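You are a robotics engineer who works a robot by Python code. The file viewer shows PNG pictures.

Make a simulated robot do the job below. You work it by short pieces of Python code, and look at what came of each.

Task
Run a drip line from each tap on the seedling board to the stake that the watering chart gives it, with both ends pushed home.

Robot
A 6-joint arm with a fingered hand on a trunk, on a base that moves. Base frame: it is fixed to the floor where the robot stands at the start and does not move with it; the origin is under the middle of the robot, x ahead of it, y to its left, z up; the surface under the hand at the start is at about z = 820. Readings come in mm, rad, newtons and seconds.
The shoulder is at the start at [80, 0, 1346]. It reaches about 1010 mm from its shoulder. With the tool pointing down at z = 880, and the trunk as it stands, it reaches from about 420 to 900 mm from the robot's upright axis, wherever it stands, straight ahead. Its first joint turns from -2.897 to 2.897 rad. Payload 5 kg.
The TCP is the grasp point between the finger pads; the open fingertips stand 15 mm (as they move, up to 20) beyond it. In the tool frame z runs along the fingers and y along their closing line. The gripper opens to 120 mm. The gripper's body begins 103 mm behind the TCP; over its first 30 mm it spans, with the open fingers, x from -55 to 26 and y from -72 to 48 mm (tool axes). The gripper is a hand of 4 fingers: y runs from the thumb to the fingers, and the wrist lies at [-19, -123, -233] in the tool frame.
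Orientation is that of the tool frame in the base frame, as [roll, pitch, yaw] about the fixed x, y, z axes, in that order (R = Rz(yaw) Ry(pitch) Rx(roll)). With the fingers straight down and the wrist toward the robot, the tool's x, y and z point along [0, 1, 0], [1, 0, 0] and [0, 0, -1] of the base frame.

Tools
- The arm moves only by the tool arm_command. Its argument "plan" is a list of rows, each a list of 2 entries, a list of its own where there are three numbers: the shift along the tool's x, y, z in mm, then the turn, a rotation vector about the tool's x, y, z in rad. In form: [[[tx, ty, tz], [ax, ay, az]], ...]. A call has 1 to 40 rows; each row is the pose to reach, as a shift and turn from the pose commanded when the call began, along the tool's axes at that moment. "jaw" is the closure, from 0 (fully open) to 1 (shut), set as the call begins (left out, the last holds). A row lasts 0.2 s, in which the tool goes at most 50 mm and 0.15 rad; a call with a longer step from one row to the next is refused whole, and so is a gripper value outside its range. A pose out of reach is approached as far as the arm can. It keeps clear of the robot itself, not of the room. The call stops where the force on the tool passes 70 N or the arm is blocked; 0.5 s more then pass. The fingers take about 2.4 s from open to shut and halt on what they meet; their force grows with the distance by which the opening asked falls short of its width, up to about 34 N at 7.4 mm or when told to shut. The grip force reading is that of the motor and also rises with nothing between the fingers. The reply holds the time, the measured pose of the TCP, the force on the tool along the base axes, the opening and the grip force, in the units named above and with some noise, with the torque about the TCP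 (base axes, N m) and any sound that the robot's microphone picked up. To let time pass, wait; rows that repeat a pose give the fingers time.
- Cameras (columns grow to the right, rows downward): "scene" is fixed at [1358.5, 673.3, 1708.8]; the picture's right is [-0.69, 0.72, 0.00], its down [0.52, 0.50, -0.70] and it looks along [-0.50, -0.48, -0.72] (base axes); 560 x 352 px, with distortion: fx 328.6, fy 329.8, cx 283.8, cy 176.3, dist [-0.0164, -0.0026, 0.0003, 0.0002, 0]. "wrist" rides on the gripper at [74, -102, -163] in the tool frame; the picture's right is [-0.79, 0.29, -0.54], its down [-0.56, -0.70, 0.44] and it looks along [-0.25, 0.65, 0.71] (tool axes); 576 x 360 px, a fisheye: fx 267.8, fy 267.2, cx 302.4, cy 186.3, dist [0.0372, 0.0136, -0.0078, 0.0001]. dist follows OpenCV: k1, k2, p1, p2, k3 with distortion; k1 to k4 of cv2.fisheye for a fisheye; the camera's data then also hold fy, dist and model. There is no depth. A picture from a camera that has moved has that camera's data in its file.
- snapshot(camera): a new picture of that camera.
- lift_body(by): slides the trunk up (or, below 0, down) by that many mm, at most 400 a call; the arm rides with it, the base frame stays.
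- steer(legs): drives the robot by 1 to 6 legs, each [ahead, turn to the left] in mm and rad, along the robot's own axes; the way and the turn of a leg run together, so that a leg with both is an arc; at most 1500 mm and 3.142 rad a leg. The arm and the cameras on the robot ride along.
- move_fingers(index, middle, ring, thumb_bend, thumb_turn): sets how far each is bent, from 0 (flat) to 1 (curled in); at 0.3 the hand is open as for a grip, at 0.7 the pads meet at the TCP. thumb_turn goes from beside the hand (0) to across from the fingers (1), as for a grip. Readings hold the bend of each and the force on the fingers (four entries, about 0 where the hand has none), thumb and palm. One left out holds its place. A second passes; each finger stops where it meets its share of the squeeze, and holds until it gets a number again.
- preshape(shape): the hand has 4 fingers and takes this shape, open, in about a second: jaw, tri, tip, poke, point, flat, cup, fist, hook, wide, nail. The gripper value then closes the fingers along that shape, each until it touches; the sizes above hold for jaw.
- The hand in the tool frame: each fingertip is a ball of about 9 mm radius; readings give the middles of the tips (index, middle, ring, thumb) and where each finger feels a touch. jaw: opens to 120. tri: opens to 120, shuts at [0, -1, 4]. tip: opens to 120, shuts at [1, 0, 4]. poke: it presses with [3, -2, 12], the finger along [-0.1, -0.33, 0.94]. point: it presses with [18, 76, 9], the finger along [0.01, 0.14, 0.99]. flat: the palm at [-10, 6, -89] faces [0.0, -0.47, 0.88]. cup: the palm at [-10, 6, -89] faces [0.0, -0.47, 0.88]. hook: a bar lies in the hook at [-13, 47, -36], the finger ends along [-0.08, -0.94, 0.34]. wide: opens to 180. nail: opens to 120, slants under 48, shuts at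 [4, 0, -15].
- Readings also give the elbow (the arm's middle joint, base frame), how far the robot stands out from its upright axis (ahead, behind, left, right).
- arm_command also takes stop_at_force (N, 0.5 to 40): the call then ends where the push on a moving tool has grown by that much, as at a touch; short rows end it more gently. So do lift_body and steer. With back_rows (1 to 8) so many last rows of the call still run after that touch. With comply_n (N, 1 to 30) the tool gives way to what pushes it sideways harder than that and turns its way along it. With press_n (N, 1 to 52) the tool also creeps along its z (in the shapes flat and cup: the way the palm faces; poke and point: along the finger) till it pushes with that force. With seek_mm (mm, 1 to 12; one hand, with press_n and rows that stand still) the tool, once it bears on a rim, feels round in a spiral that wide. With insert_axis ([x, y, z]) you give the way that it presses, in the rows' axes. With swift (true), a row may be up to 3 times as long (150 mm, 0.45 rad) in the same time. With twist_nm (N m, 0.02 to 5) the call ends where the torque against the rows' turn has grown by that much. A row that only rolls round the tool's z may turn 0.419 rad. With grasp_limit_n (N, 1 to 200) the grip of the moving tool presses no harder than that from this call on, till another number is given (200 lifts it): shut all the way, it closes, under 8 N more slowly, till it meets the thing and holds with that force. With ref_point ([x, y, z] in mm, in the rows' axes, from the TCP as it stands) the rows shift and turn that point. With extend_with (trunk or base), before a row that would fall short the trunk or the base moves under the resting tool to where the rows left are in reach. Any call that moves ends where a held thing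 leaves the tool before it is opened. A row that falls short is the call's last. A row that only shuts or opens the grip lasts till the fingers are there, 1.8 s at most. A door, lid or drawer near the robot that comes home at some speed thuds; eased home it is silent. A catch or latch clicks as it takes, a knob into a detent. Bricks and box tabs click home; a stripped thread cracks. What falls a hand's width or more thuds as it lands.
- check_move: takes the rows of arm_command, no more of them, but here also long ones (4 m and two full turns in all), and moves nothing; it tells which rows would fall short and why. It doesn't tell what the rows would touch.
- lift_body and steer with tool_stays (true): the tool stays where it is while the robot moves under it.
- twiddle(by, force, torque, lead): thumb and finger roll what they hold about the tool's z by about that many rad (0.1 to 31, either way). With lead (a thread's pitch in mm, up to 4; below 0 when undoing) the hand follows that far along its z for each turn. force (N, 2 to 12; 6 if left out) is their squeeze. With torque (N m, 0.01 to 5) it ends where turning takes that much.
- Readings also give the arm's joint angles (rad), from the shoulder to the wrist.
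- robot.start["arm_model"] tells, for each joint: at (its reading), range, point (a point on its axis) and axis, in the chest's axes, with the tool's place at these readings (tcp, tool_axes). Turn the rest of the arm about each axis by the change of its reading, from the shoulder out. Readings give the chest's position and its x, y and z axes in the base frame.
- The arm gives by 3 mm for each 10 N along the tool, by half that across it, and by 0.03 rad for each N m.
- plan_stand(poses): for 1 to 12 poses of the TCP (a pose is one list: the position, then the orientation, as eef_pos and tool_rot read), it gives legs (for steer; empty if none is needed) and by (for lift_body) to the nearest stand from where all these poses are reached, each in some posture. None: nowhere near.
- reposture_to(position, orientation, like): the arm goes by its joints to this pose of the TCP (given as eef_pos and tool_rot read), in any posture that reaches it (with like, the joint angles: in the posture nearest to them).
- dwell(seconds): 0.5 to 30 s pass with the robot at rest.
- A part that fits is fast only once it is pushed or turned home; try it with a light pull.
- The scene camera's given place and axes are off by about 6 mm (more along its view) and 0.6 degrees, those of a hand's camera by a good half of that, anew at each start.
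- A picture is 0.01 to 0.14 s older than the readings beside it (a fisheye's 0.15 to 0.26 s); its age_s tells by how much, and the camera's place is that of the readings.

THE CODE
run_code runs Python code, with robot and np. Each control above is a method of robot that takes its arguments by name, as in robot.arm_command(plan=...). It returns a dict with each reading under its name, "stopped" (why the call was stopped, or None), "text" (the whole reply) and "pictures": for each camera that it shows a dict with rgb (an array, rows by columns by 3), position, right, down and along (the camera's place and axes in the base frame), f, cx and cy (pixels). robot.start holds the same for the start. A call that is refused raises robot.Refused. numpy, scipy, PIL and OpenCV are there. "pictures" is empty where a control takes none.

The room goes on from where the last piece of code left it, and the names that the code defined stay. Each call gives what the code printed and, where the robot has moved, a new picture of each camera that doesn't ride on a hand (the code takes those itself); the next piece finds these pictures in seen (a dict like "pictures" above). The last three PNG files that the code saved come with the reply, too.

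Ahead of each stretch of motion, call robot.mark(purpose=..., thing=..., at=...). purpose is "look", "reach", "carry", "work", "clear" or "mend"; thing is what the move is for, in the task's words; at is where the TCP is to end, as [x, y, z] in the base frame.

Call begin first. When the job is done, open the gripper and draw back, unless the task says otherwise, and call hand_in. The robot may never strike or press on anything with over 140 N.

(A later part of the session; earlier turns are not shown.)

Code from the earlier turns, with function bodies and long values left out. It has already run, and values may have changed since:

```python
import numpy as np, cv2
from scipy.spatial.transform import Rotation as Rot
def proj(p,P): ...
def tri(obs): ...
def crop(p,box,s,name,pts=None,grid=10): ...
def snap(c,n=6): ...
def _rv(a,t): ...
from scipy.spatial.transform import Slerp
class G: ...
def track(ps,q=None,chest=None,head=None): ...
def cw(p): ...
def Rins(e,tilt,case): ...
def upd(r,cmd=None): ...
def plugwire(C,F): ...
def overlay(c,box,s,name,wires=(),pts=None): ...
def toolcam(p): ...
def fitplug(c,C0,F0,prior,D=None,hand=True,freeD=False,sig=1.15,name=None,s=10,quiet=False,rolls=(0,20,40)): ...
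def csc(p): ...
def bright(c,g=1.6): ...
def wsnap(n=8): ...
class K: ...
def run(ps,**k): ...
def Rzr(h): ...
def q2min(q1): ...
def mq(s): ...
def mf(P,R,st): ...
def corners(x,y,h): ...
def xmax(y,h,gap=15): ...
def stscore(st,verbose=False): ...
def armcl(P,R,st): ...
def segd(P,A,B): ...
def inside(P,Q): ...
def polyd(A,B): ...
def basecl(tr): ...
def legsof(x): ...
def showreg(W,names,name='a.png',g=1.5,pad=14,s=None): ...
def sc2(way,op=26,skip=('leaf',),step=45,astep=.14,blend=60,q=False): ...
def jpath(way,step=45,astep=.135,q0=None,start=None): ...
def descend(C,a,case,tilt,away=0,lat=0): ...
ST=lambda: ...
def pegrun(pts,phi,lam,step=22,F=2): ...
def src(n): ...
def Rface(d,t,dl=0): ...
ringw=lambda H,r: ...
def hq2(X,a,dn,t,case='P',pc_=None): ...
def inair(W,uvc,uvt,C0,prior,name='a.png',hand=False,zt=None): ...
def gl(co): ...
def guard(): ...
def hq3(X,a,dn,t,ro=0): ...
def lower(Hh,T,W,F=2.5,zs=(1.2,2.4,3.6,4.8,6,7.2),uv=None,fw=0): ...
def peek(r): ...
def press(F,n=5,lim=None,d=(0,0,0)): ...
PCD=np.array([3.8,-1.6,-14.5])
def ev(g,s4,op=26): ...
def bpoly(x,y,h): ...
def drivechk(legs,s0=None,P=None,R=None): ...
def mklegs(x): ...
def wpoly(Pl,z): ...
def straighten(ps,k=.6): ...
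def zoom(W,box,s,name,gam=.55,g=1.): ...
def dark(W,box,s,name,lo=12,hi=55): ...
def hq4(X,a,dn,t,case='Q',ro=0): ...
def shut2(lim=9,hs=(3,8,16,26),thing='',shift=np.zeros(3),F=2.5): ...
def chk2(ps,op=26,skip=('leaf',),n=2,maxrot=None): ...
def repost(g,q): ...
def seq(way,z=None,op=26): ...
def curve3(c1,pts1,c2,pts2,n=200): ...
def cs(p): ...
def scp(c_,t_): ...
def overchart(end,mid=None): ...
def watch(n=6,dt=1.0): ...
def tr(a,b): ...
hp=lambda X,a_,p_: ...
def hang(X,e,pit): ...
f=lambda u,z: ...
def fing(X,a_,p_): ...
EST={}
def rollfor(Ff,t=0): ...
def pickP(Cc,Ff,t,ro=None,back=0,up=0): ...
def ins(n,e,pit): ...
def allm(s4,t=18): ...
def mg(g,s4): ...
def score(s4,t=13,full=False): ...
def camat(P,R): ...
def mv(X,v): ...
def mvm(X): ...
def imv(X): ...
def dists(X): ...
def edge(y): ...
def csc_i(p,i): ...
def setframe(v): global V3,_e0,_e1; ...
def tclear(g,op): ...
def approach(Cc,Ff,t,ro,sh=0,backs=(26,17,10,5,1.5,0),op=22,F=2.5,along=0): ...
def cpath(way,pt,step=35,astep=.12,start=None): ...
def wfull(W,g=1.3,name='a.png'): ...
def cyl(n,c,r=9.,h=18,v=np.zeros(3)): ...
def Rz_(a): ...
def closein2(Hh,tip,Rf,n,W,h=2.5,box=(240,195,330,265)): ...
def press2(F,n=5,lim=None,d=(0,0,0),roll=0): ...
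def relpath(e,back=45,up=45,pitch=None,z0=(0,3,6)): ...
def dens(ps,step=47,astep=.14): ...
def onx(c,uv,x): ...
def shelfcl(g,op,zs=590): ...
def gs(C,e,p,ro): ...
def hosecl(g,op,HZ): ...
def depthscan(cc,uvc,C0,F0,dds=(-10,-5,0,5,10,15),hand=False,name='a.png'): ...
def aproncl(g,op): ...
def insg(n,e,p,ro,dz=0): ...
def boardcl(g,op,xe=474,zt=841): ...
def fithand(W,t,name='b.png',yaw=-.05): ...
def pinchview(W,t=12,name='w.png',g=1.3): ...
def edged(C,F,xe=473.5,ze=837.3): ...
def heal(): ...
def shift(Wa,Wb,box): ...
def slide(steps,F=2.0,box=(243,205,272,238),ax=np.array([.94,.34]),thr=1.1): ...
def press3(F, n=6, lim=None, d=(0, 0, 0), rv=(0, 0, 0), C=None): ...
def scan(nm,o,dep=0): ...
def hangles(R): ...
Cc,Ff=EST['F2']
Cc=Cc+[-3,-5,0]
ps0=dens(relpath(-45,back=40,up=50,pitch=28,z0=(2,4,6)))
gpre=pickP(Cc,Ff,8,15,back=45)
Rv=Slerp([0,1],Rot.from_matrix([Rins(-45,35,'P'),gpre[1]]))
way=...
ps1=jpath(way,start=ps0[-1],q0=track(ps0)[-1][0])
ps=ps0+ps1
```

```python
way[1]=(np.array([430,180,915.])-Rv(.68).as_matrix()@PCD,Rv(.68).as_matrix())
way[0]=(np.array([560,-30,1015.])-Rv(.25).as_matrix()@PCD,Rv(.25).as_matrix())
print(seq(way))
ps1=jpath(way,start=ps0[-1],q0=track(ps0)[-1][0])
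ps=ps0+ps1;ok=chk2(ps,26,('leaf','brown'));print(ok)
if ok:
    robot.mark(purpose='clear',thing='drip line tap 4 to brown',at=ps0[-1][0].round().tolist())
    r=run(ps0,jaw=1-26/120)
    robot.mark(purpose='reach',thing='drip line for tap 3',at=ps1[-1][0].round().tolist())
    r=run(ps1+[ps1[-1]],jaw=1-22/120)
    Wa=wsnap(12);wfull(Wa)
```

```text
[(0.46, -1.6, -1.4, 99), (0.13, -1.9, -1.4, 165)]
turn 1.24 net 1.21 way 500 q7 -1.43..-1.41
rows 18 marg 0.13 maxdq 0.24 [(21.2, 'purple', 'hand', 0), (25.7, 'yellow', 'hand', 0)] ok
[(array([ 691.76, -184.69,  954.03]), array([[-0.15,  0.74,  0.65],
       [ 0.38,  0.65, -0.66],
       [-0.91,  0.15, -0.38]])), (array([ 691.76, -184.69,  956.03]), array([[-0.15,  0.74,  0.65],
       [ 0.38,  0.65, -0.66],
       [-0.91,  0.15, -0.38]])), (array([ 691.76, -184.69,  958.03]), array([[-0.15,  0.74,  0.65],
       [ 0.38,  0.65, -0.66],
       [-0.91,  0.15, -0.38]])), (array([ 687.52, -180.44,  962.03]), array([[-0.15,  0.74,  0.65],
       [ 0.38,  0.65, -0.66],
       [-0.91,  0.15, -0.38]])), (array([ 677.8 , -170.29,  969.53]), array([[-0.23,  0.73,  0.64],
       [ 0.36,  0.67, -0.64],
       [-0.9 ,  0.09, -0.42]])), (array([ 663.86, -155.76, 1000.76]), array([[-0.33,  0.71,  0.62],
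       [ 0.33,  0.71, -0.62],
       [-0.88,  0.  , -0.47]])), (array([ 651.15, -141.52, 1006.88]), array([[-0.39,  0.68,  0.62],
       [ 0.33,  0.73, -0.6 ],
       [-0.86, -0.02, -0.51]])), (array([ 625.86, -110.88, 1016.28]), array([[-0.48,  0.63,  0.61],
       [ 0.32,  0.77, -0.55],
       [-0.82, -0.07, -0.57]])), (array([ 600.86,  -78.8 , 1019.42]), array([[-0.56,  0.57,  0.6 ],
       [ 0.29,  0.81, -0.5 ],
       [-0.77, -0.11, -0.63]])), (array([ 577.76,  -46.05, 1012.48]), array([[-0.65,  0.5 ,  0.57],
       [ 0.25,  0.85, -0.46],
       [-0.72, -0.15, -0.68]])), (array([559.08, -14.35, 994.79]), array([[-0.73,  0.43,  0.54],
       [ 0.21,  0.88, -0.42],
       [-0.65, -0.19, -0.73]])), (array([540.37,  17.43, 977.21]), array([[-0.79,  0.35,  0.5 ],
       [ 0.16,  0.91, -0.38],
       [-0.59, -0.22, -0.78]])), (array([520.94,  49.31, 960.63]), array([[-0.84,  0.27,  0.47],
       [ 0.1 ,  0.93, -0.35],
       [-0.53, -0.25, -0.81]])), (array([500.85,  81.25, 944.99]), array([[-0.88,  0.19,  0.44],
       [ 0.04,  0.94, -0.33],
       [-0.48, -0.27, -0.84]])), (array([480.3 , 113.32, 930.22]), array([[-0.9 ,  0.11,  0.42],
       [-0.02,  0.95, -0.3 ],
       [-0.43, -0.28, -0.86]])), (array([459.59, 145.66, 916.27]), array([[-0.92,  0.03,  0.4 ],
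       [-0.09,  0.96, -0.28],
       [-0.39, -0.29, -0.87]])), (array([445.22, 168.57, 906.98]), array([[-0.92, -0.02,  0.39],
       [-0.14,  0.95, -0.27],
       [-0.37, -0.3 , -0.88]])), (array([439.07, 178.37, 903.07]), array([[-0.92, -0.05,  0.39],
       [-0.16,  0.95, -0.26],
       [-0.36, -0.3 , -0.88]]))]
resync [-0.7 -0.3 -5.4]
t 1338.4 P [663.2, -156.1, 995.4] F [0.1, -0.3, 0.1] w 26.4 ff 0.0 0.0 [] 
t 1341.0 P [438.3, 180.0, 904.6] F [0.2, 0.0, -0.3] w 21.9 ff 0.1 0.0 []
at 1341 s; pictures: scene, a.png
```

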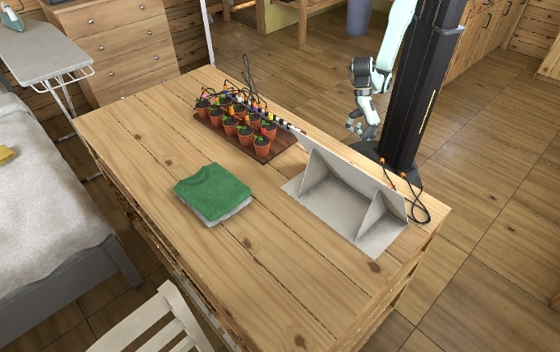

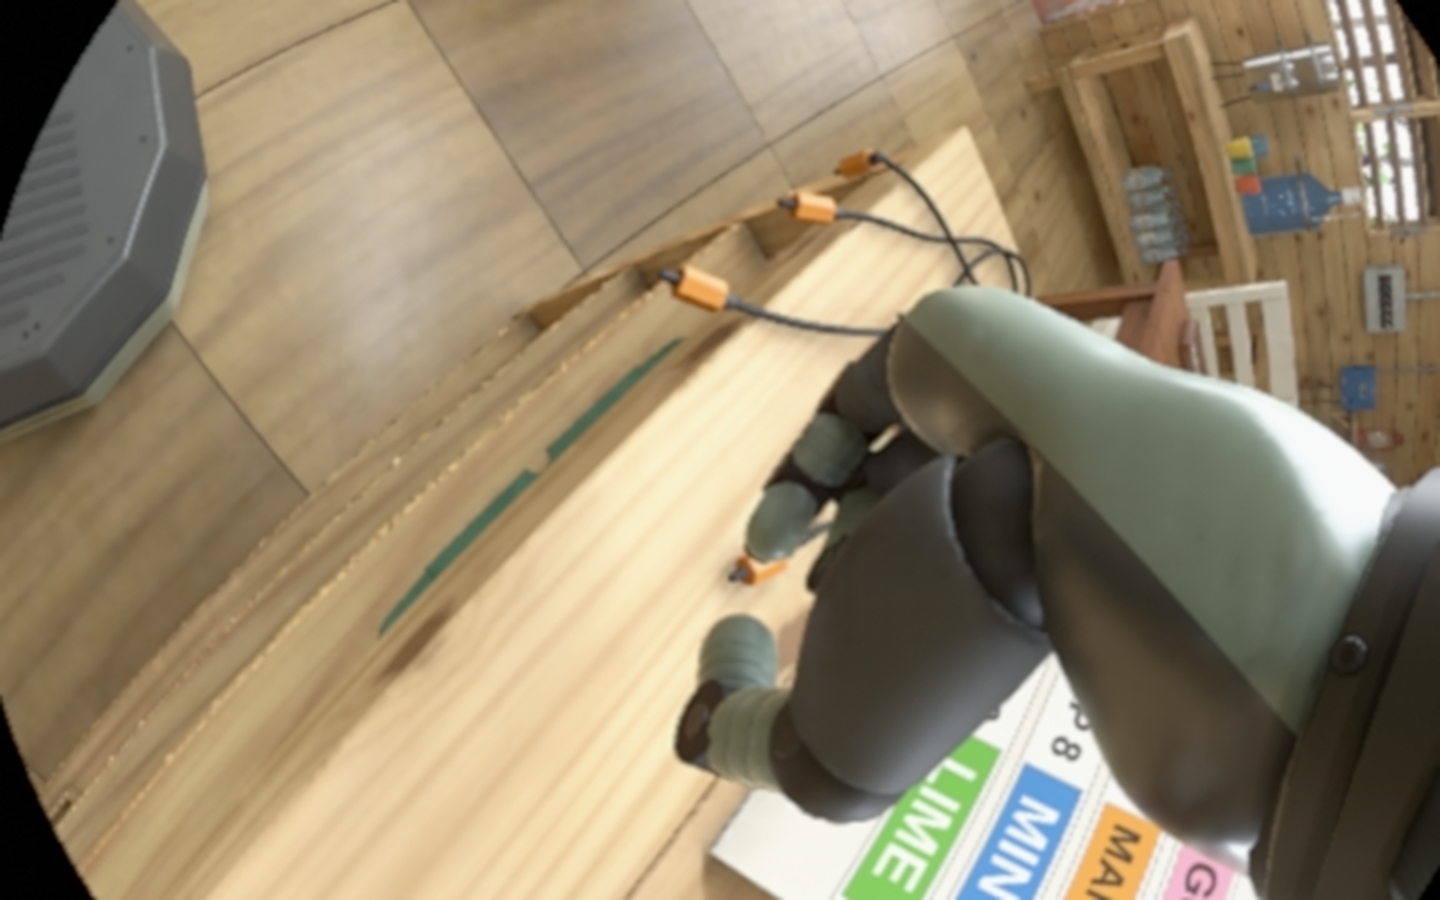

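```python
crop(bright(Wa,1.1),(255,50,420,140),8,'w.png')
S=snap('scene',20);cS=csc(S);crop(S,(180,40,310,170),8,'s2.png')
c=cw(Wa);print(proj(c,Cc),proj(cS,Cc),c['position'])
```

```text
[276.78 118.86] [381.09 158.06] [ 316.77  117.   1053.53]
at 1341 s; pictures: w.png, s2.png
```

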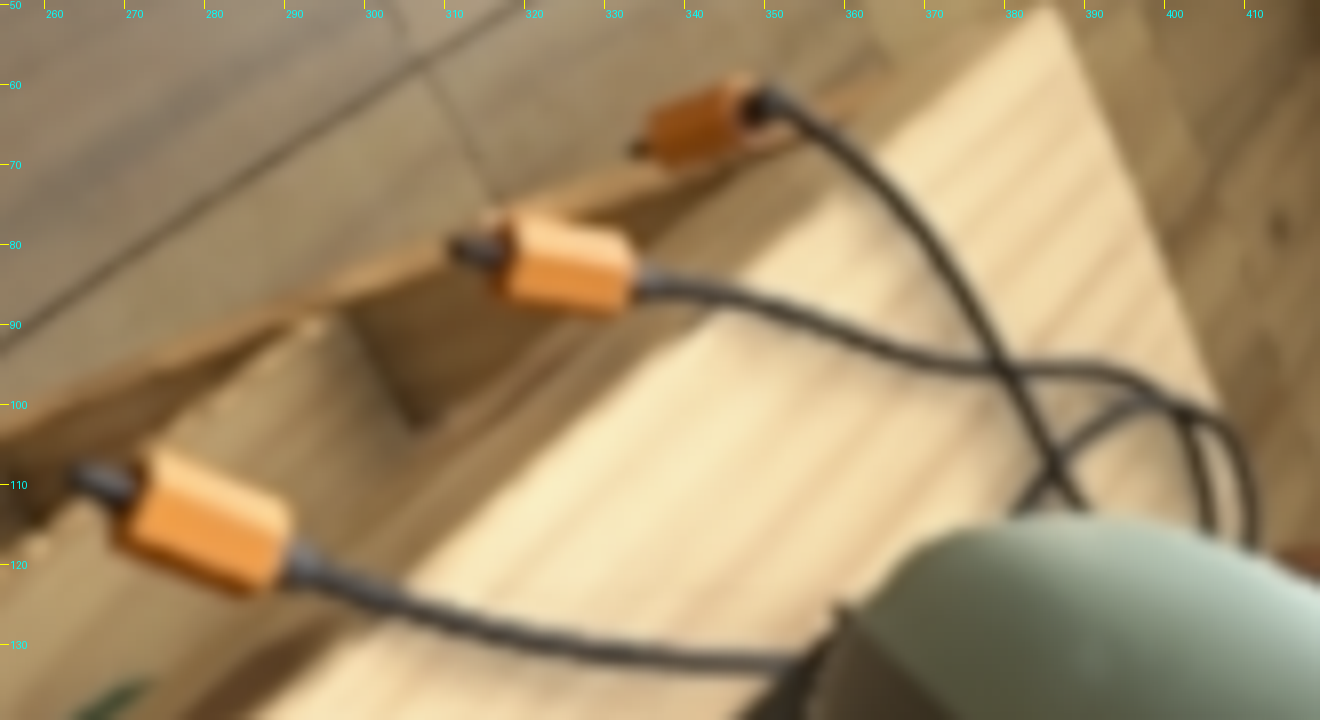

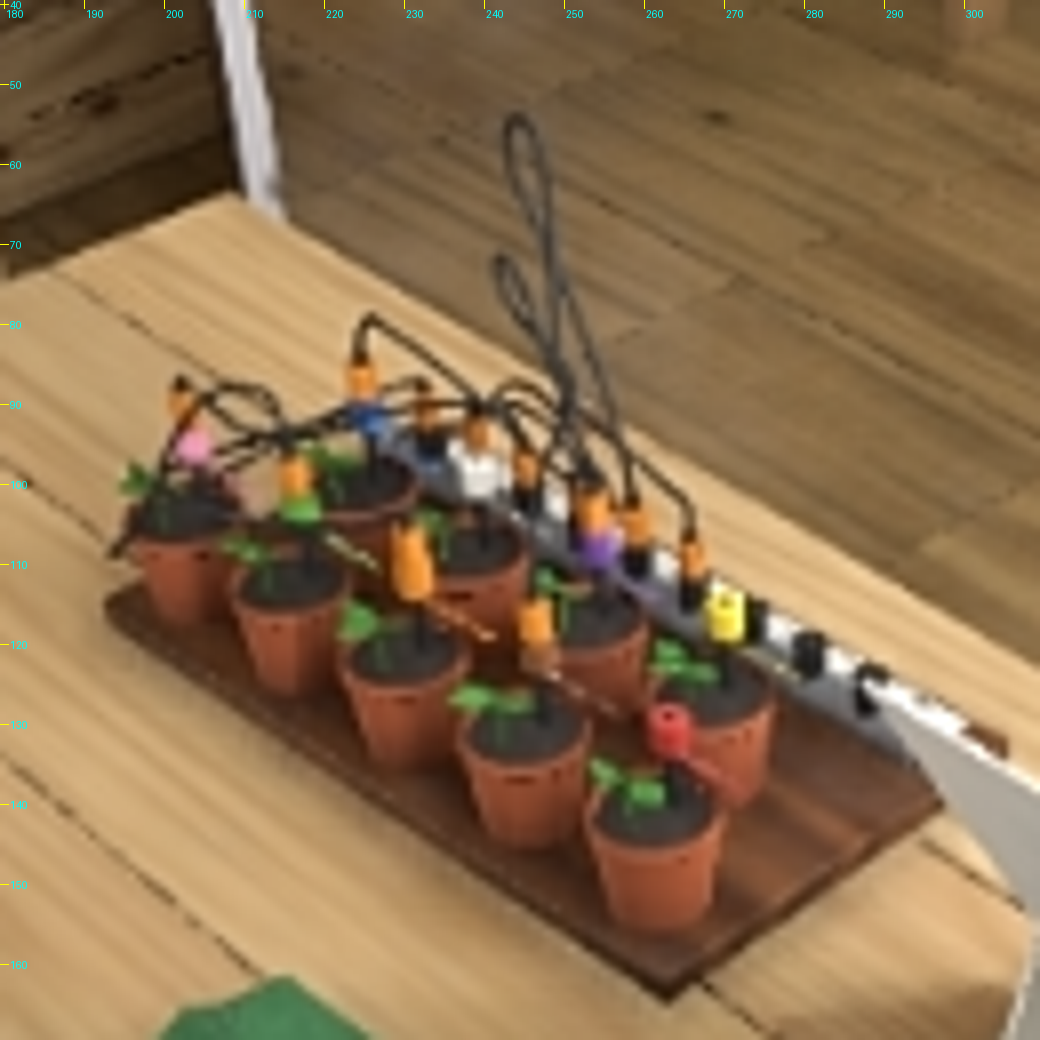

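```python
X=tri([(cS,np.array([381.8,159.8])),(c,np.array([279.7,114.7]))]);print(X)
X=X[0] if isinstance(X,tuple) else X
C1,F1=inair(Wa,(279.7,114.7),(263.5,108.7),X,(X,3.),zt=X[2]-4.5)
```

```text
(array([384.59, 296.98, 817.78]), [array([ 0.54, -0.14]), array([-0.59,  1.83])])
Traceback (most recent call last):
  File "code814", line 3, in <module>
    C1,F1=inair(Wa,(279.7,114.7),(263.5,108.7),X,(X,3.),zt=X[2]-4.5)
          ~~~~~^^^^^^^^^^^^^^^^^^^^^^^^^^^^^^^^^^^^^^^^^^^^^^^^^^^^^
  File "code486", line 4, in inair
    C,F,k=fitplug(c,C0,plugframe(T-C0),prior,name=name,quiet=True,sig=1.25,rolls=(0,20,40),s=9,hand=hand)
          ~~~~~~~^^^^^^^^^^^^^^^^^^^^^^^^^^^^^^^^^^^^^^^^^^^^^^^^^^^^^^^^^^^^^^^^^^^^^^^^^^^^^^^^^^^^^^^^
TypeError: 'tuple' object is not callable
at 1341 s; pictures: none, as the robot has not moved
```

```python
import inspect,dis,io,contextlib
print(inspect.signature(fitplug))
def consts(fn):
    for k in fn.__code__.co_consts:
        if hasattr(k,'co_names'):
            s=io.StringIO()
            with contextlib.redirect_stdout(s): dis.dis(k)
            L=s.getvalue().split('\n')
            for i,l in enumerate(L):
                if 'prior' in l: print('\n'.join(L[max(0,i-1):i+8]));print('--')
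consts(fitplug)
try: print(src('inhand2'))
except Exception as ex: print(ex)
```

```text
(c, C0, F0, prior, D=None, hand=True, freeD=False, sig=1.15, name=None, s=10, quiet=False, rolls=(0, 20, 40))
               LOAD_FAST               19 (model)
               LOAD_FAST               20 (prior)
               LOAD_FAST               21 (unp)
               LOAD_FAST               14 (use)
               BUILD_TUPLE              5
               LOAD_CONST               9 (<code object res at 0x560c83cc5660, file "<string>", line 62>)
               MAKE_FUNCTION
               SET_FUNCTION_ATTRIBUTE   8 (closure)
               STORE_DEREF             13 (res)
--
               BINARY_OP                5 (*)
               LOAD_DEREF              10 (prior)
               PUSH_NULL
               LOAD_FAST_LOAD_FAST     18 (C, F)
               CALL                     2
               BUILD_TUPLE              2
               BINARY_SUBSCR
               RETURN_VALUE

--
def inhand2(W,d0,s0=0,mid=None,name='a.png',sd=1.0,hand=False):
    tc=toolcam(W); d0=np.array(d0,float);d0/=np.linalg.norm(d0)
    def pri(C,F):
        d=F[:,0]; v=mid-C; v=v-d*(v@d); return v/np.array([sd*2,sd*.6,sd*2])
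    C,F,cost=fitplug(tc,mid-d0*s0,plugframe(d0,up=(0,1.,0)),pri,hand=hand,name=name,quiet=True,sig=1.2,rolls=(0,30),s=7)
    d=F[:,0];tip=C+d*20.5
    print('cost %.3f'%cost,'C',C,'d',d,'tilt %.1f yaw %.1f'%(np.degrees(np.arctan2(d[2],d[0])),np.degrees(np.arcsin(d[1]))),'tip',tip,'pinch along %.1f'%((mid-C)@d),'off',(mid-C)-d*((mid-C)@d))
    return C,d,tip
at 1341 s; pictures: none, as the robot has not moved
```

```python
X=np.array([384.6,297,818.5])
C1,F1=inair(Wa,(279.7,114.7),(263.5,108.7),X,lambda C,F:(C-X)/3.,zt=X[2]-4.5)
print(rollfor(F1))
```

```text
cost 0.055 [383.2 297.3 819.2] heading 211.2 dn 11.7
-3.1767866881374403
at 1341 s; pictures: a.png
```

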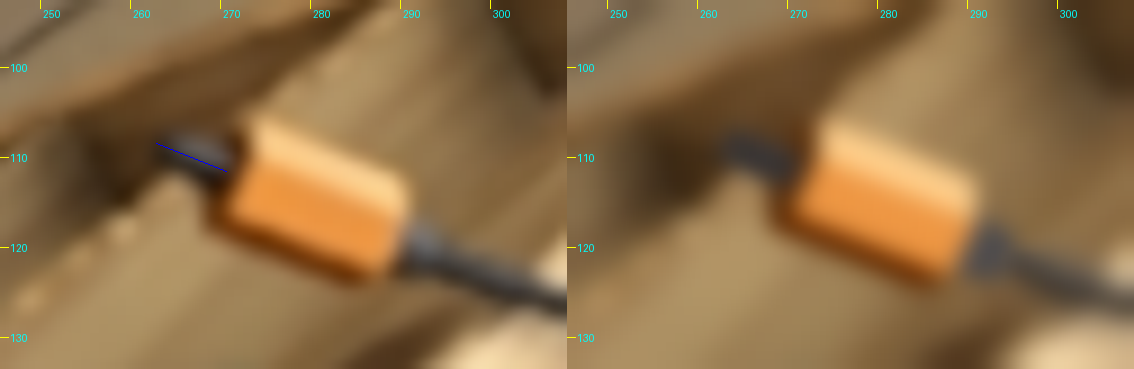

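```python
g=pickP(C1-1.5*F1[:,0],F1,10,8);print(tclear(g,22),seq([pickP(C1,F1,10,8,back=38),g],op=22))
gpre=pickP(C1-1.5*F1[:,0],F1,10,8,back=38)
ps=jpath([gpre]);ok=chk2(ps,22)
if ok:
    robot.mark(purpose='reach',thing='drip line for tap 3',at=g[0].round().tolist())
    r=run(ps+[ps[-1]]);Wb=wsnap(12);wfull(Wb,name='w.png');u=proj(cw(Wb),C1);print(u)
    C2,F2=inair(Wb,u,proj(cw(Wb),C1+20*F1[:,0]),C1,lambda C,F:(C-C1)/3.,zt=(C1+20*F1[:,0])[2],hand=True)
```

```text
(np.float64(2.7), [2.0, -35.0, -20.0, 10.0]) [(0.05, -2.0, -1.5, 182), (0.13, -1.9, -1.6, 169)]
turn 0.55 net 0.55 way 151 q7 -1.52..-1.44
rows 7 marg 0.05 maxdq 0.08 [(51.9, 'table', 'hand', 6), (164.9, 'chart', 'hand', 0)] ok
t 1343.0 P [383.6, 305.0, 846.1] F [-0.5, -0.2, -0.6] w 21.9 ff 0.0 0.0 [] 
[273.06 252.33]
cost 0.098 [389.1 297.6 819.3] heading 212.2 dn 11.8
at 1343 s; pictures: scene, w.png, a.png
```

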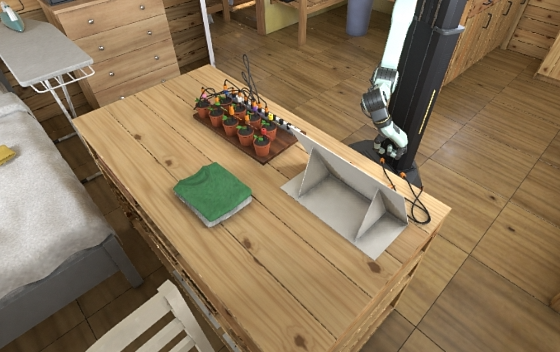

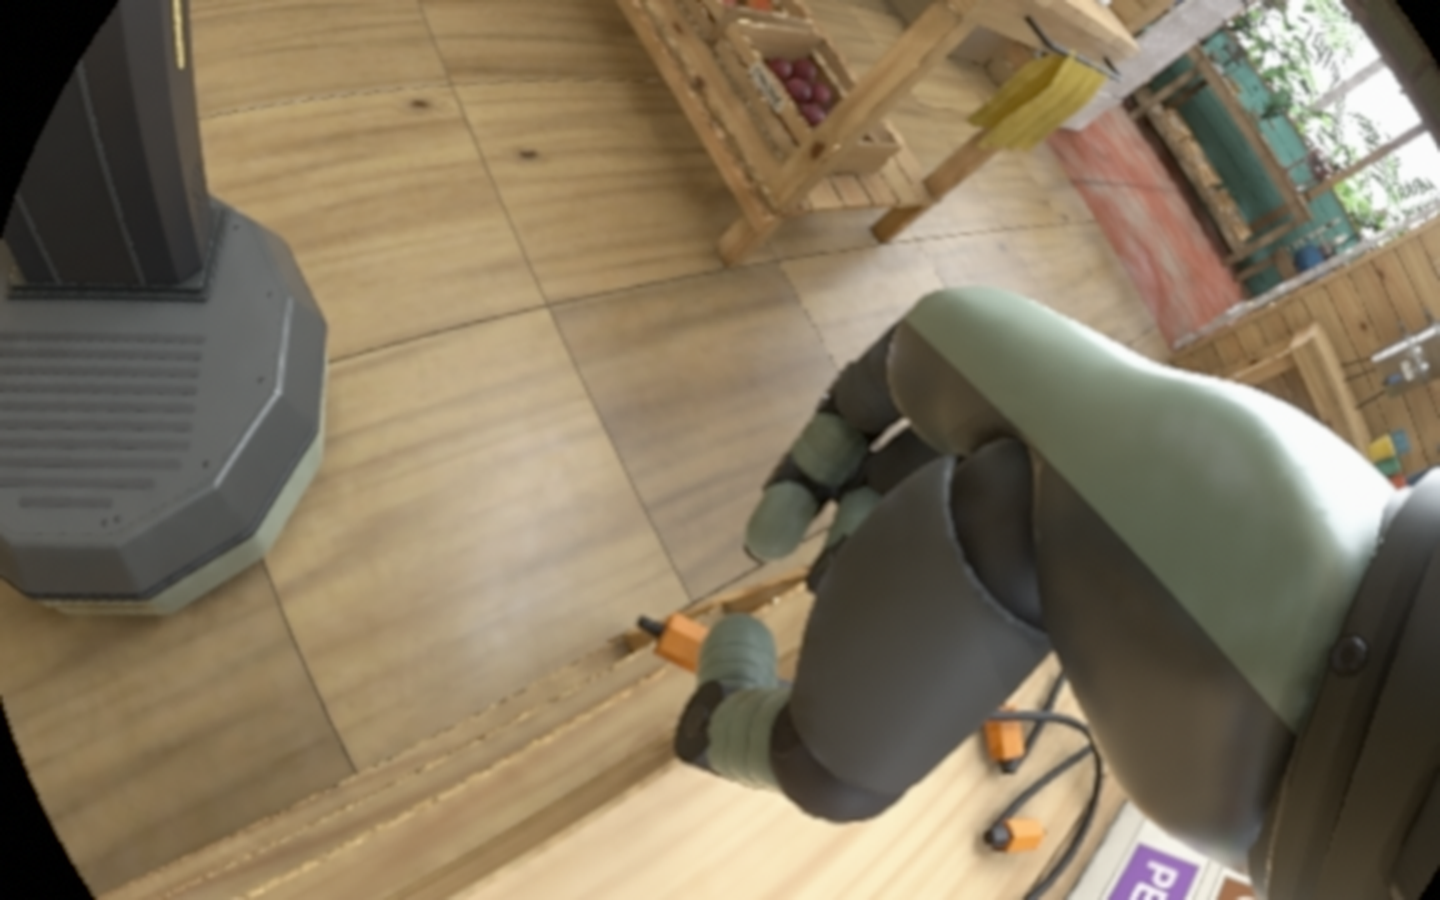

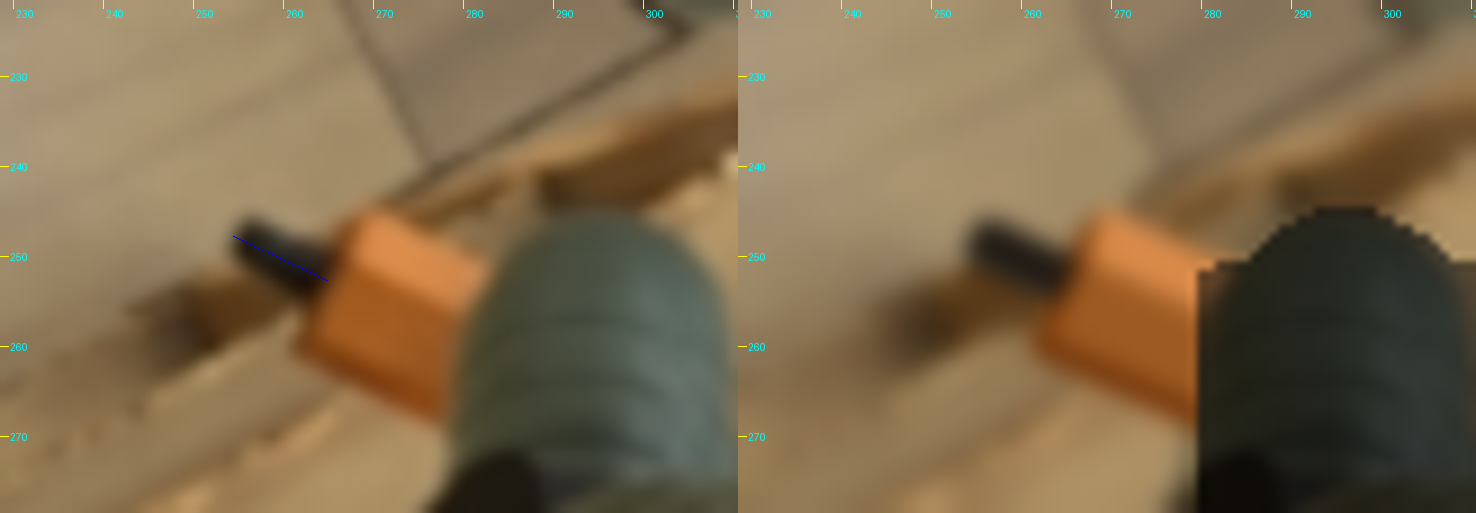

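```python
cb=cw(Wb);ub=proj(cb,C2)
print(tri([(cS,np.array([381.8,159.8])),(cb,ub)]))
print(tri([(cw(Wa),proj(cw(Wa),C1)),(cb,ub)]))
print(Wa['P'],Wa['r']['eef_pos'],Wb['P'],Wb['r']['eef_pos'])
# table edge check in both wrist pictures
E=np.array([[[edge(y),y,820.5],[edge(y+20),y+20,820.5]] for y in range(100,640,40)])
overlay(cw(Wa),(150,40,400,290),4,'w1.png',[E]);overlay(cb,(130,220,400,360),4,'w2.png',[E]);
```

```text
(array([389.1 , 296.94, 820.11]), [array([ 0.07, -0.01]), array([-0.14,  0.29])])
(array([388.09, 303.04, 810.28]), [array([0.53, 2.22]), array([-0.46, -3.04])])
[437.38 179.53 903.83] [438.3, 180.0, 904.6] [383.11 304.78 846.82] [383.6, 305.0, 846.1]
at 1343 s; pictures: w1.png, w2.png
```

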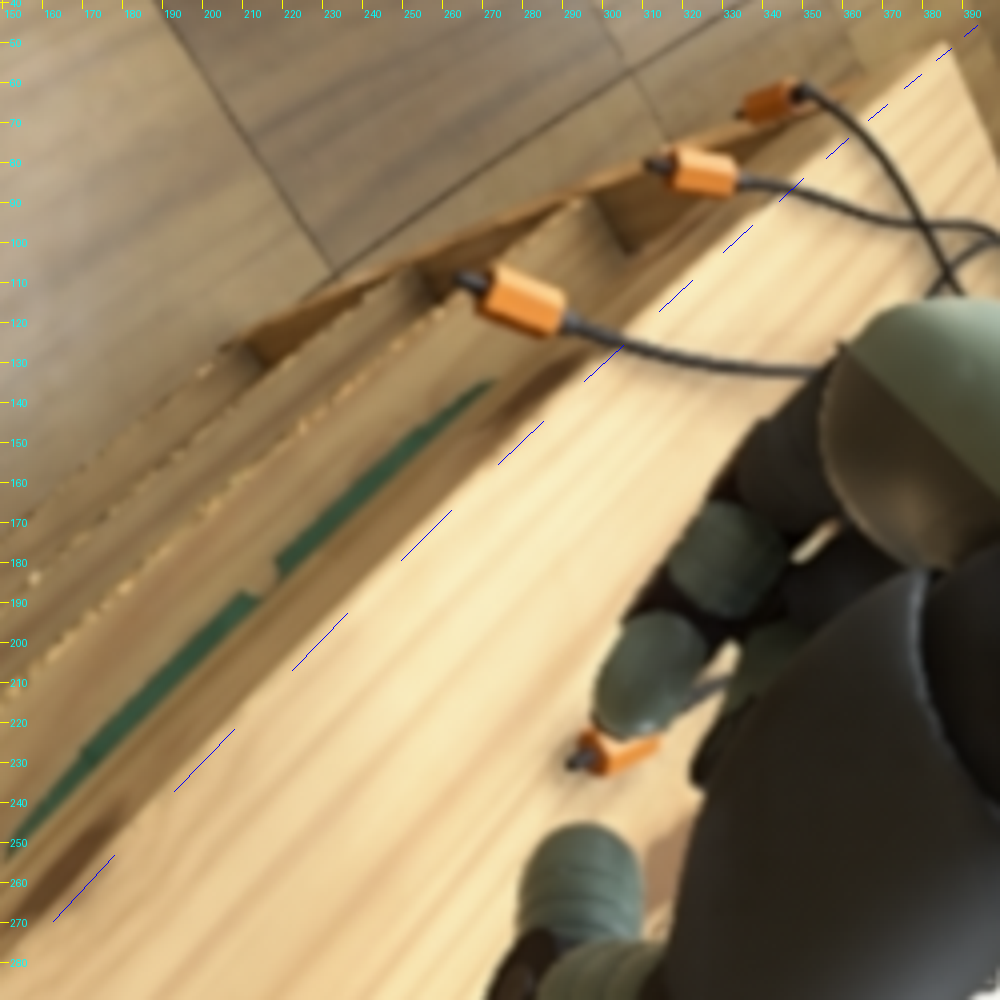

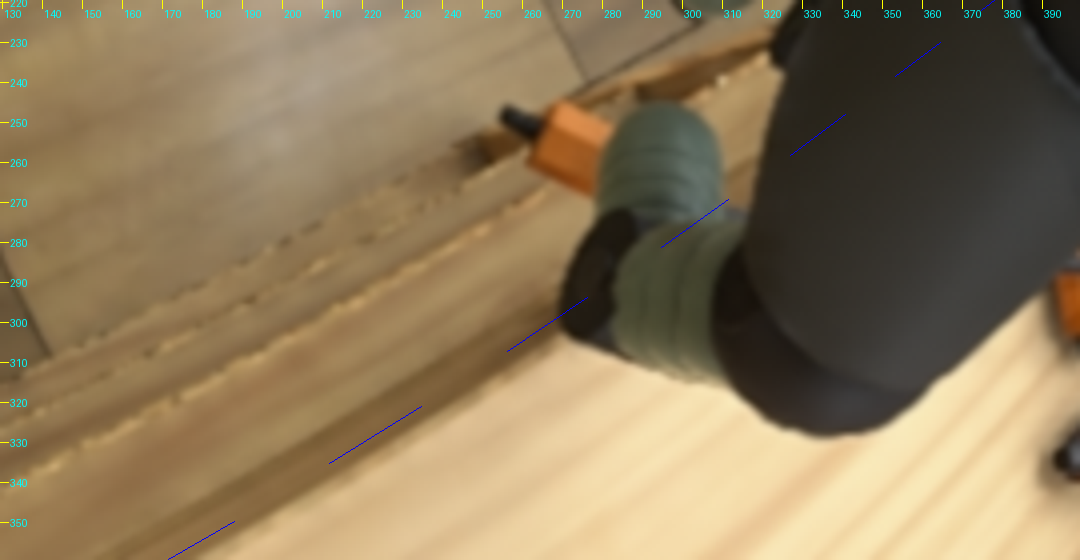

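```python
r=robot.dwell(seconds=0.5);upd(r)
Wb2=wsnap(12);print(Wb2['P'],np.abs(Wb2['rgb']-Wb['rgb']).mean(),Wb2.get('age_s'),Wb.get('age_s'))
C2,F2=inair(Wb2,ub,proj(cw(Wb2),C2+20*F2[:,0]),C2,lambda C,F:(C-C2)/3.,zt=(C2+20*F2[:,0])[2],hand=True)
cb=cw(Wb2);print(tri([(cS,np.array([381.8,159.8])),(cb,proj(cb,C2))]))
overlay(cb,(130,220,400,360),4,'w2.png',[E]);
```

```text
[383.17 304.82 846.96] 2.6525777767061043 0.199 0.191
cost 0.092 [389.1 297.6 818.6] heading 212.6 dn 10.7
(array([388.99, 296.79, 819.93]), [array([ 0.04, -0.01]), array([-0.08,  0.18])])
at 1344 s; pictures: scene, a.png, w2.png
```

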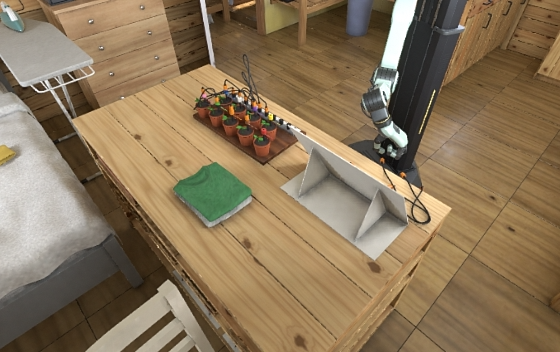

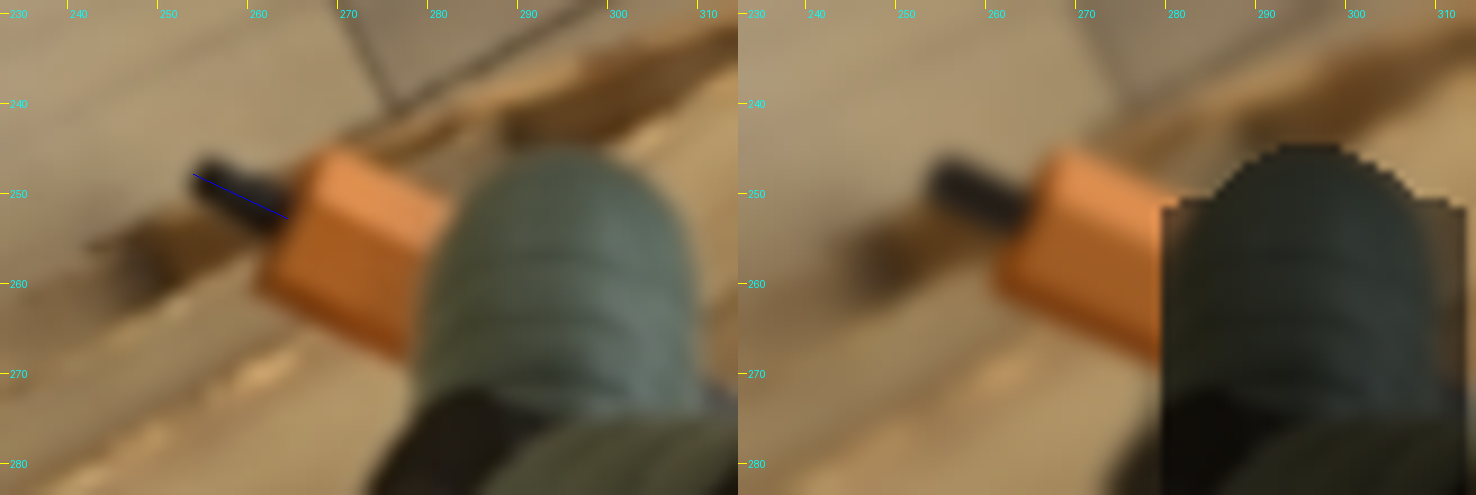

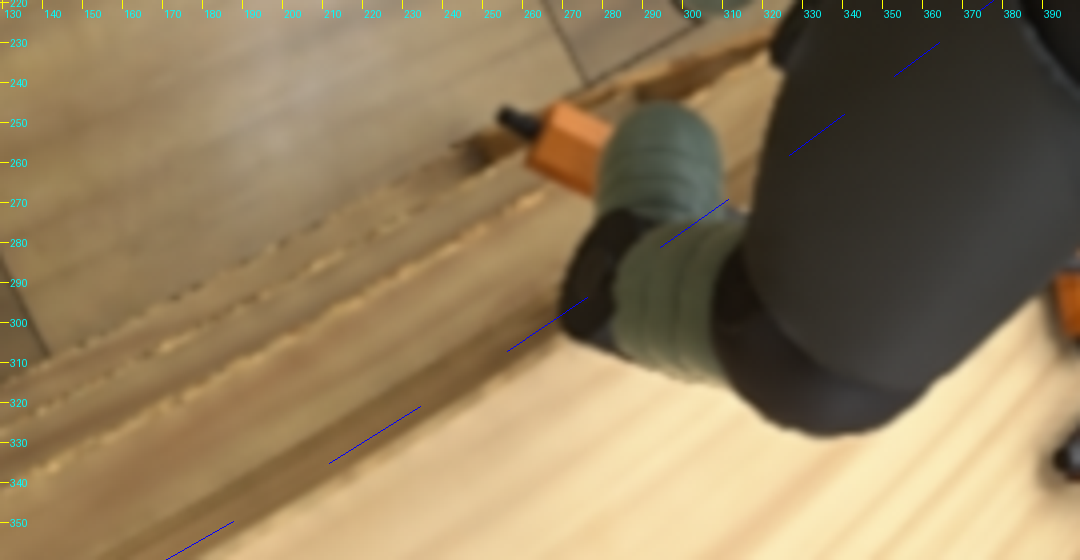

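```python
Cg=np.array([389.0,297.0,819.6]);Fg=F2
W=approach(Cg,Fg,10,6,along=-1.5,backs=(26,17,10,5,1.5,-0.8))
tcm=toolcam(W);Ct=W['R'].T@(Cg-W['P']);print('pred C tool',Ct.round(1),proj(tcm,Ct))
overlay(toolcam(bright(W,1.2)),(260,195,340,270),11,'w.png',[plugwire(Ct,W['R'].T@Fg)]);
```

```text
turn 0.05 net 0.05 way 42 q7 -1.63..-1.58
rows 7 marg 0.07 maxdq 0.11 [(9.3, 'table', 'hand', 5), (160.5, 'chart', 'hand', 5)] ok
resync [-3.8 -1.4  3.9]
t 1345.8 P [390.6, 298.0, 806.3] F [0.8, 0.3, -0.4] w 21.9 ff 0.0 0.0 [] 
short by [-3.9 -0.4  3.2]
pred C tool [  2.5  -1.1 -14.9] [303.91 235.74]
at 1346 s; pictures: scene, w.png
```

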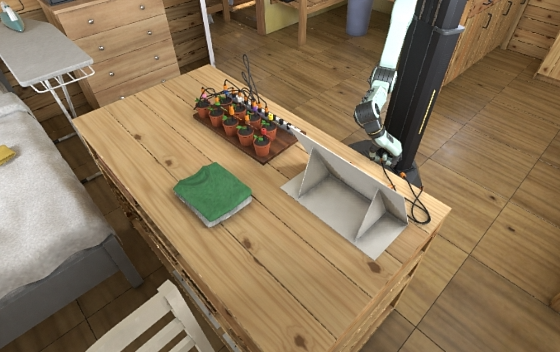

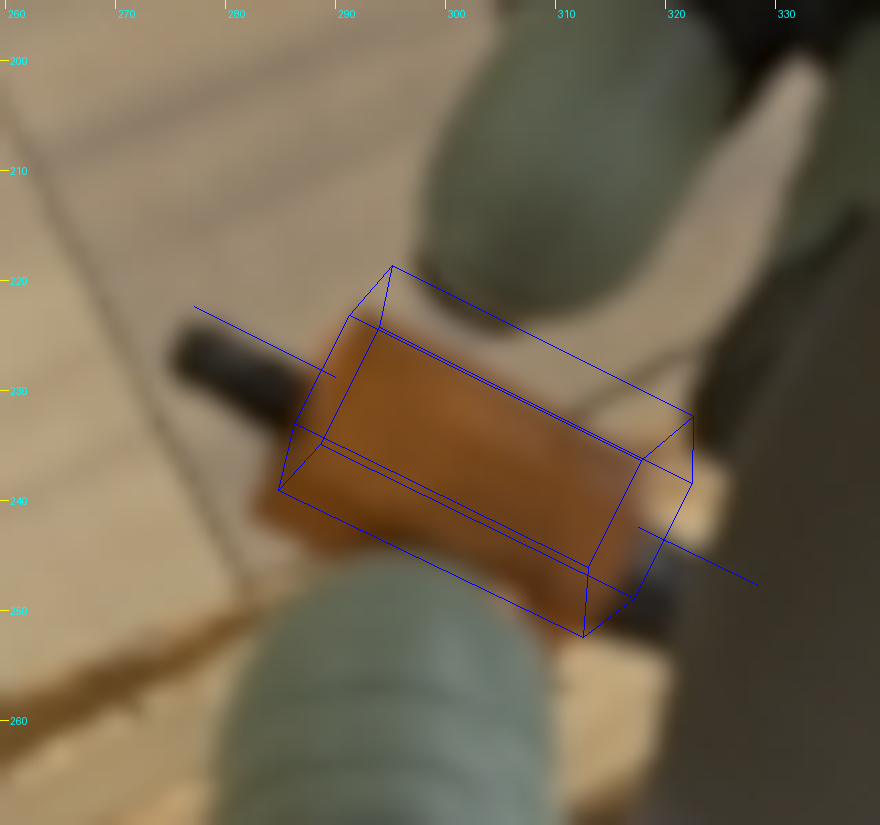

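```python
def settle(t=0.5):
    r=robot.dwell(seconds=t);upd(r);return r
def chkpick(Cg,Fg,g=1.3):
    W=wsnap(12);K.W=W;Ct=W['R'].T@(Cg-W['P']);print('P',W['P'].round(1),'cP',G.cP.round(1),'pred C tool',Ct.round(1),proj(toolcam(W),Ct).round(1))
    overlay(toolcam(bright(W,g)),(260,195,340,270),11,'w.png',[plugwire(Ct,W['R'].T@Fg)]);return W
r=settle();print(r['eef_pos'],r['chest position'],r['ft_force']);W=chkpick(Cg,Fg)
```

```text
[390.6, 298.0, 806.4] [-173.4, 56.9, 1320.9] [0.0, 0.5, 0.4]
P [391.3 298.1 804.8] cP [390.6 298.  806.3] pred C tool [  2.5  -1.2 -14.8] [303.8 235.8]
at 1346 s; pictures: scene, w.png
```

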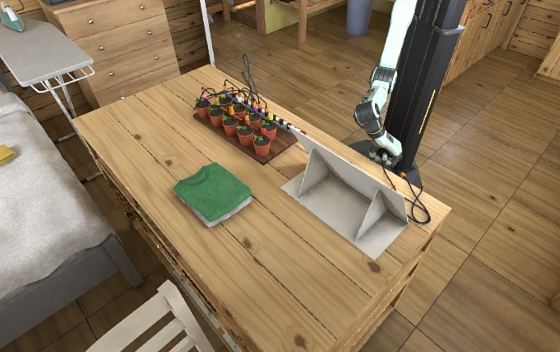

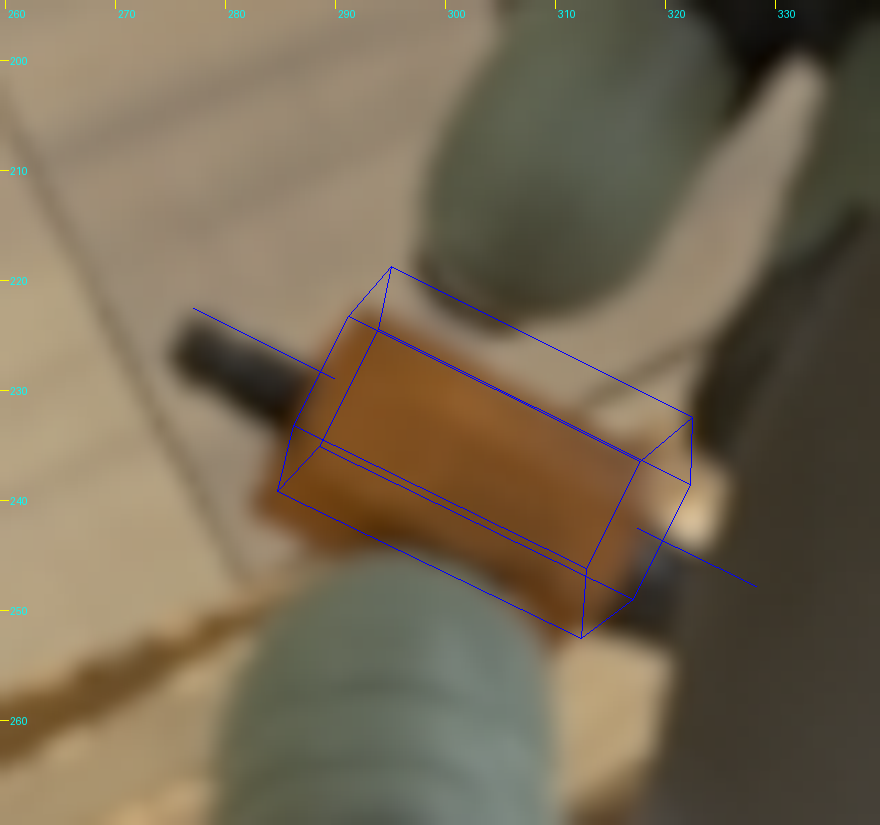

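```python
P=G.cP.copy();R=G.cR.copy();d=R@np.array([-1.3,-2.0,2.6])
r=run([(P+d*.6,R),(P+d,R)],stop_at_force=3)
r=run([(G.cP.copy(),R)]*3,jaw=1.0,grasp_limit_n=7)
W=wsnap(12);K.W=W;pinchview(W,10);print(G.r['fingertips'])
```

```text
t 1347.4 P [394.1, 297.1, 804.0] F [-0.8, 0.2, 1.9] w 21.7 ff 0.0 1.0 ['touch: [-, -, -, [-2.6, -39.0, -11.8]]'] stopped in row 2: the force on the tool changed by as much as was aske
t 1348.5 P [393.4, 297.2, 803.7] F [-0.2, 0.4, 0.6] w 13.5 ff 1.8 1.8 ['mean force: [0.23, -0.23, 0.31]', 'touch: [[5.4, 5.8, -15.4], -, -, [3.1, -9.0, -15.1]]'] 
[[5.6, 13.4, -16.5], [-11.4, -5.1, -59.5], [-33.4, -8.0, -69.1], [3.5, -17.1, -18.4]]
at 1349 s; pictures: scene, w.png
```

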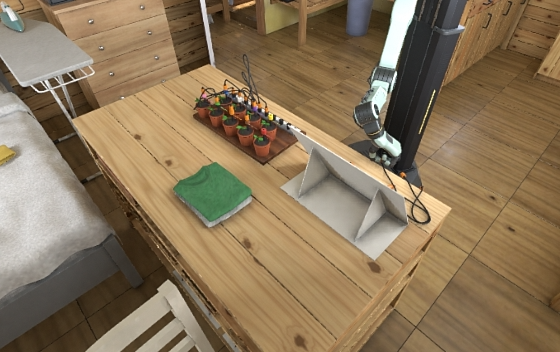

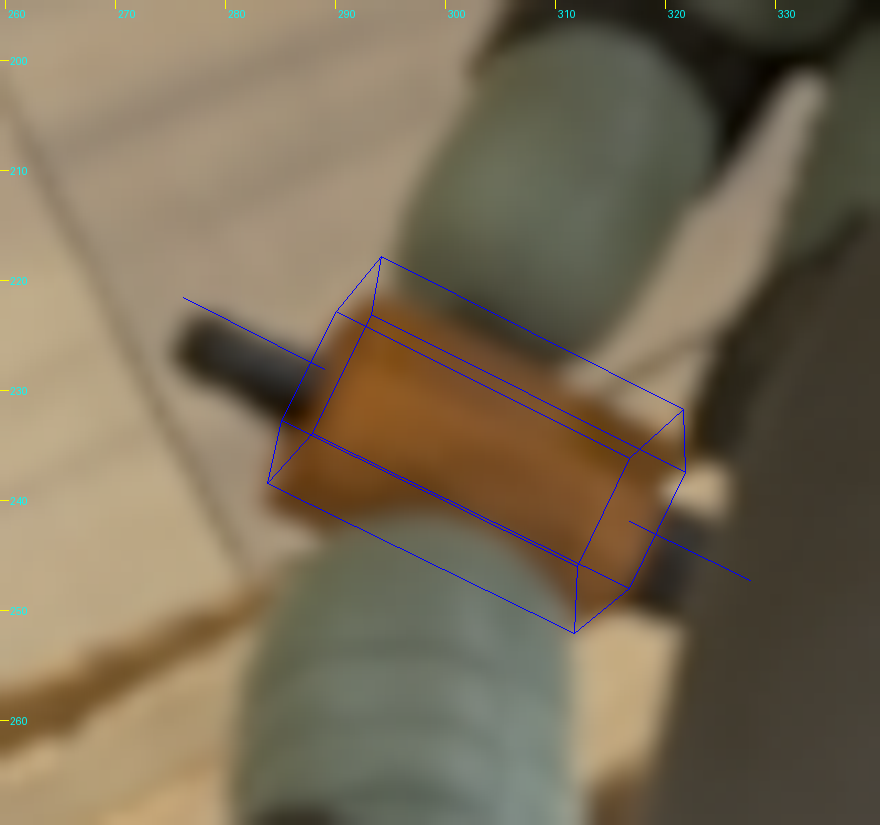

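```python
P=G.cP.copy();R=G.cR.copy();Cp=P+R@np.array([3.8,-1.8,-13.3]);dd=Fg[:,0]
R2=_rv(dd,np.radians(8))@R;Pn=Cp-R2@np.array([5.0,-1.8,-16.2])
print(tclear((P,R),20),tclear((Pn,R2),20))
Rh=_rv(dd,np.radians(5))@R
r=run([(P,R),(Cp-Rh@np.array([4.2,-1.8,-13.8]),Rh),(Pn,R2),(Pn,R2)],jaw=1-19/120,stop_at_force=3)
r=run([(G.cP.copy(),G.cR.copy())]*3,jaw=1.0,grasp_limit_n=9)
W=wsnap(12);K.W=W;pinchview(W,10);print(G.r['fingertips'])
```

```text
(np.float64(-3.1), [2.0, -34.0, -20.0, 10.0]) (np.float64(-2.3), [3.0, -26.0, -17.0, 10.0])
t 1350.2 P [397.0, 295.8, 801.3] F [0.7, 0.0, -0.2] w 18.7 ff 0.0 0.0 [] 
t 1351.9 P [396.7, 295.8, 801.3] F [-0.2, 0.5, 0.4] w 8.9 ff 7.0 7.2 ['mean force: [-0.07, -0.27, -0.13]', 'touch: [[5.7, 6.7, -17.3], -, -, [3.5, -8.0, -17.1]]'] 
[[4.6, 12.8, -15.2], [-10.6, -4.9, -67.0], [-33.2, -6.9, -75.9], [3.0, -16.2, -16.6]]
at 1352 s; pictures: scene, w.png
```

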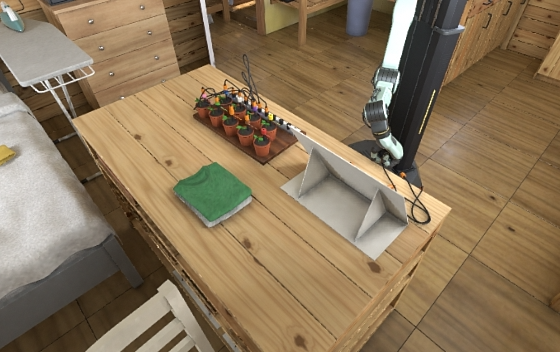

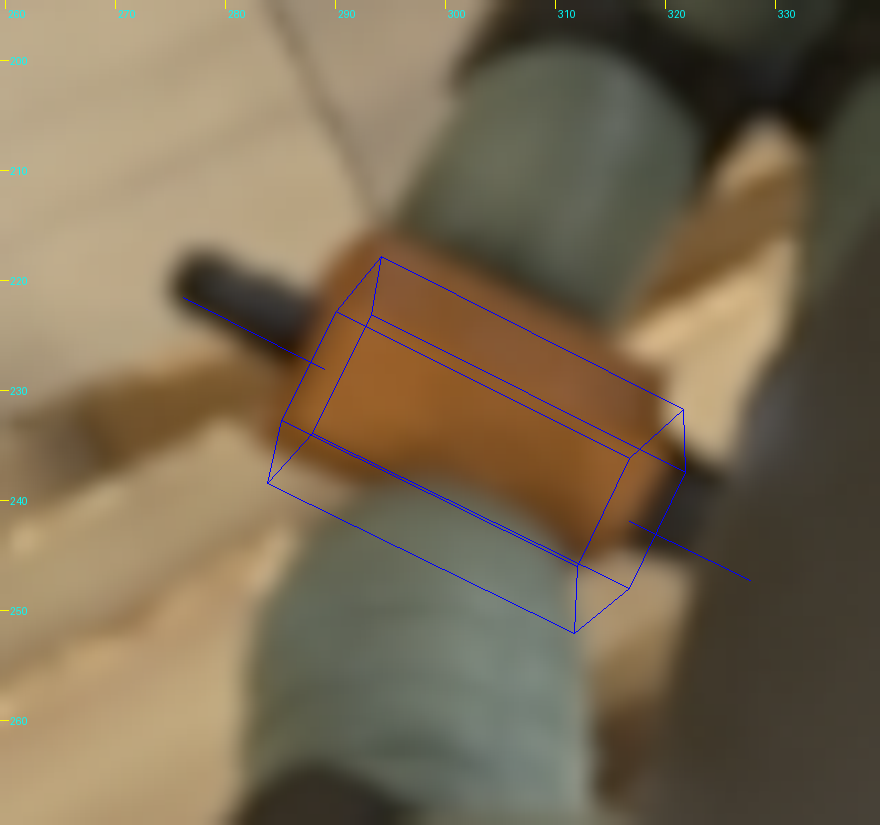

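```python
P=G.cP.copy();R=G.cR.copy();Pn=P+R@np.array([-0.5,0,-1.7])
r=run([(P,R),(Pn,R),(Pn,R)],jaw=1-16/120)
r=run([(G.cP.copy(),G.cR.copy())]*3,jaw=1.0,grasp_limit_n=13)
W=wsnap(12);K.W=W;pinchview(W,10);print(G.r['fingertips'])
```

```text
t 1353.6 P [396.9, 296.3, 801.8] F [0.5, -0.4, 0.5] w 16.7 ff 0.1 0.0 [] 
t 1355.1 P [396.9, 296.2, 801.7] F [-0.2, -0.5, -0.1] w 10.8 ff 9.7 9.6 ['mean force: [0.16, -0.22, -0.11]', 'touch: [[5.5, 6.5, -16.9], -, -, [2.6, -6.6, -15.7]]'] 
[[5.1, 13.6, -15.9], [-12.0, -3.3, -65.7], [-32.6, -6.6, -73.6], [1.4, -13.7, -16.9]]
at 1355 s; pictures: scene, w.png
```

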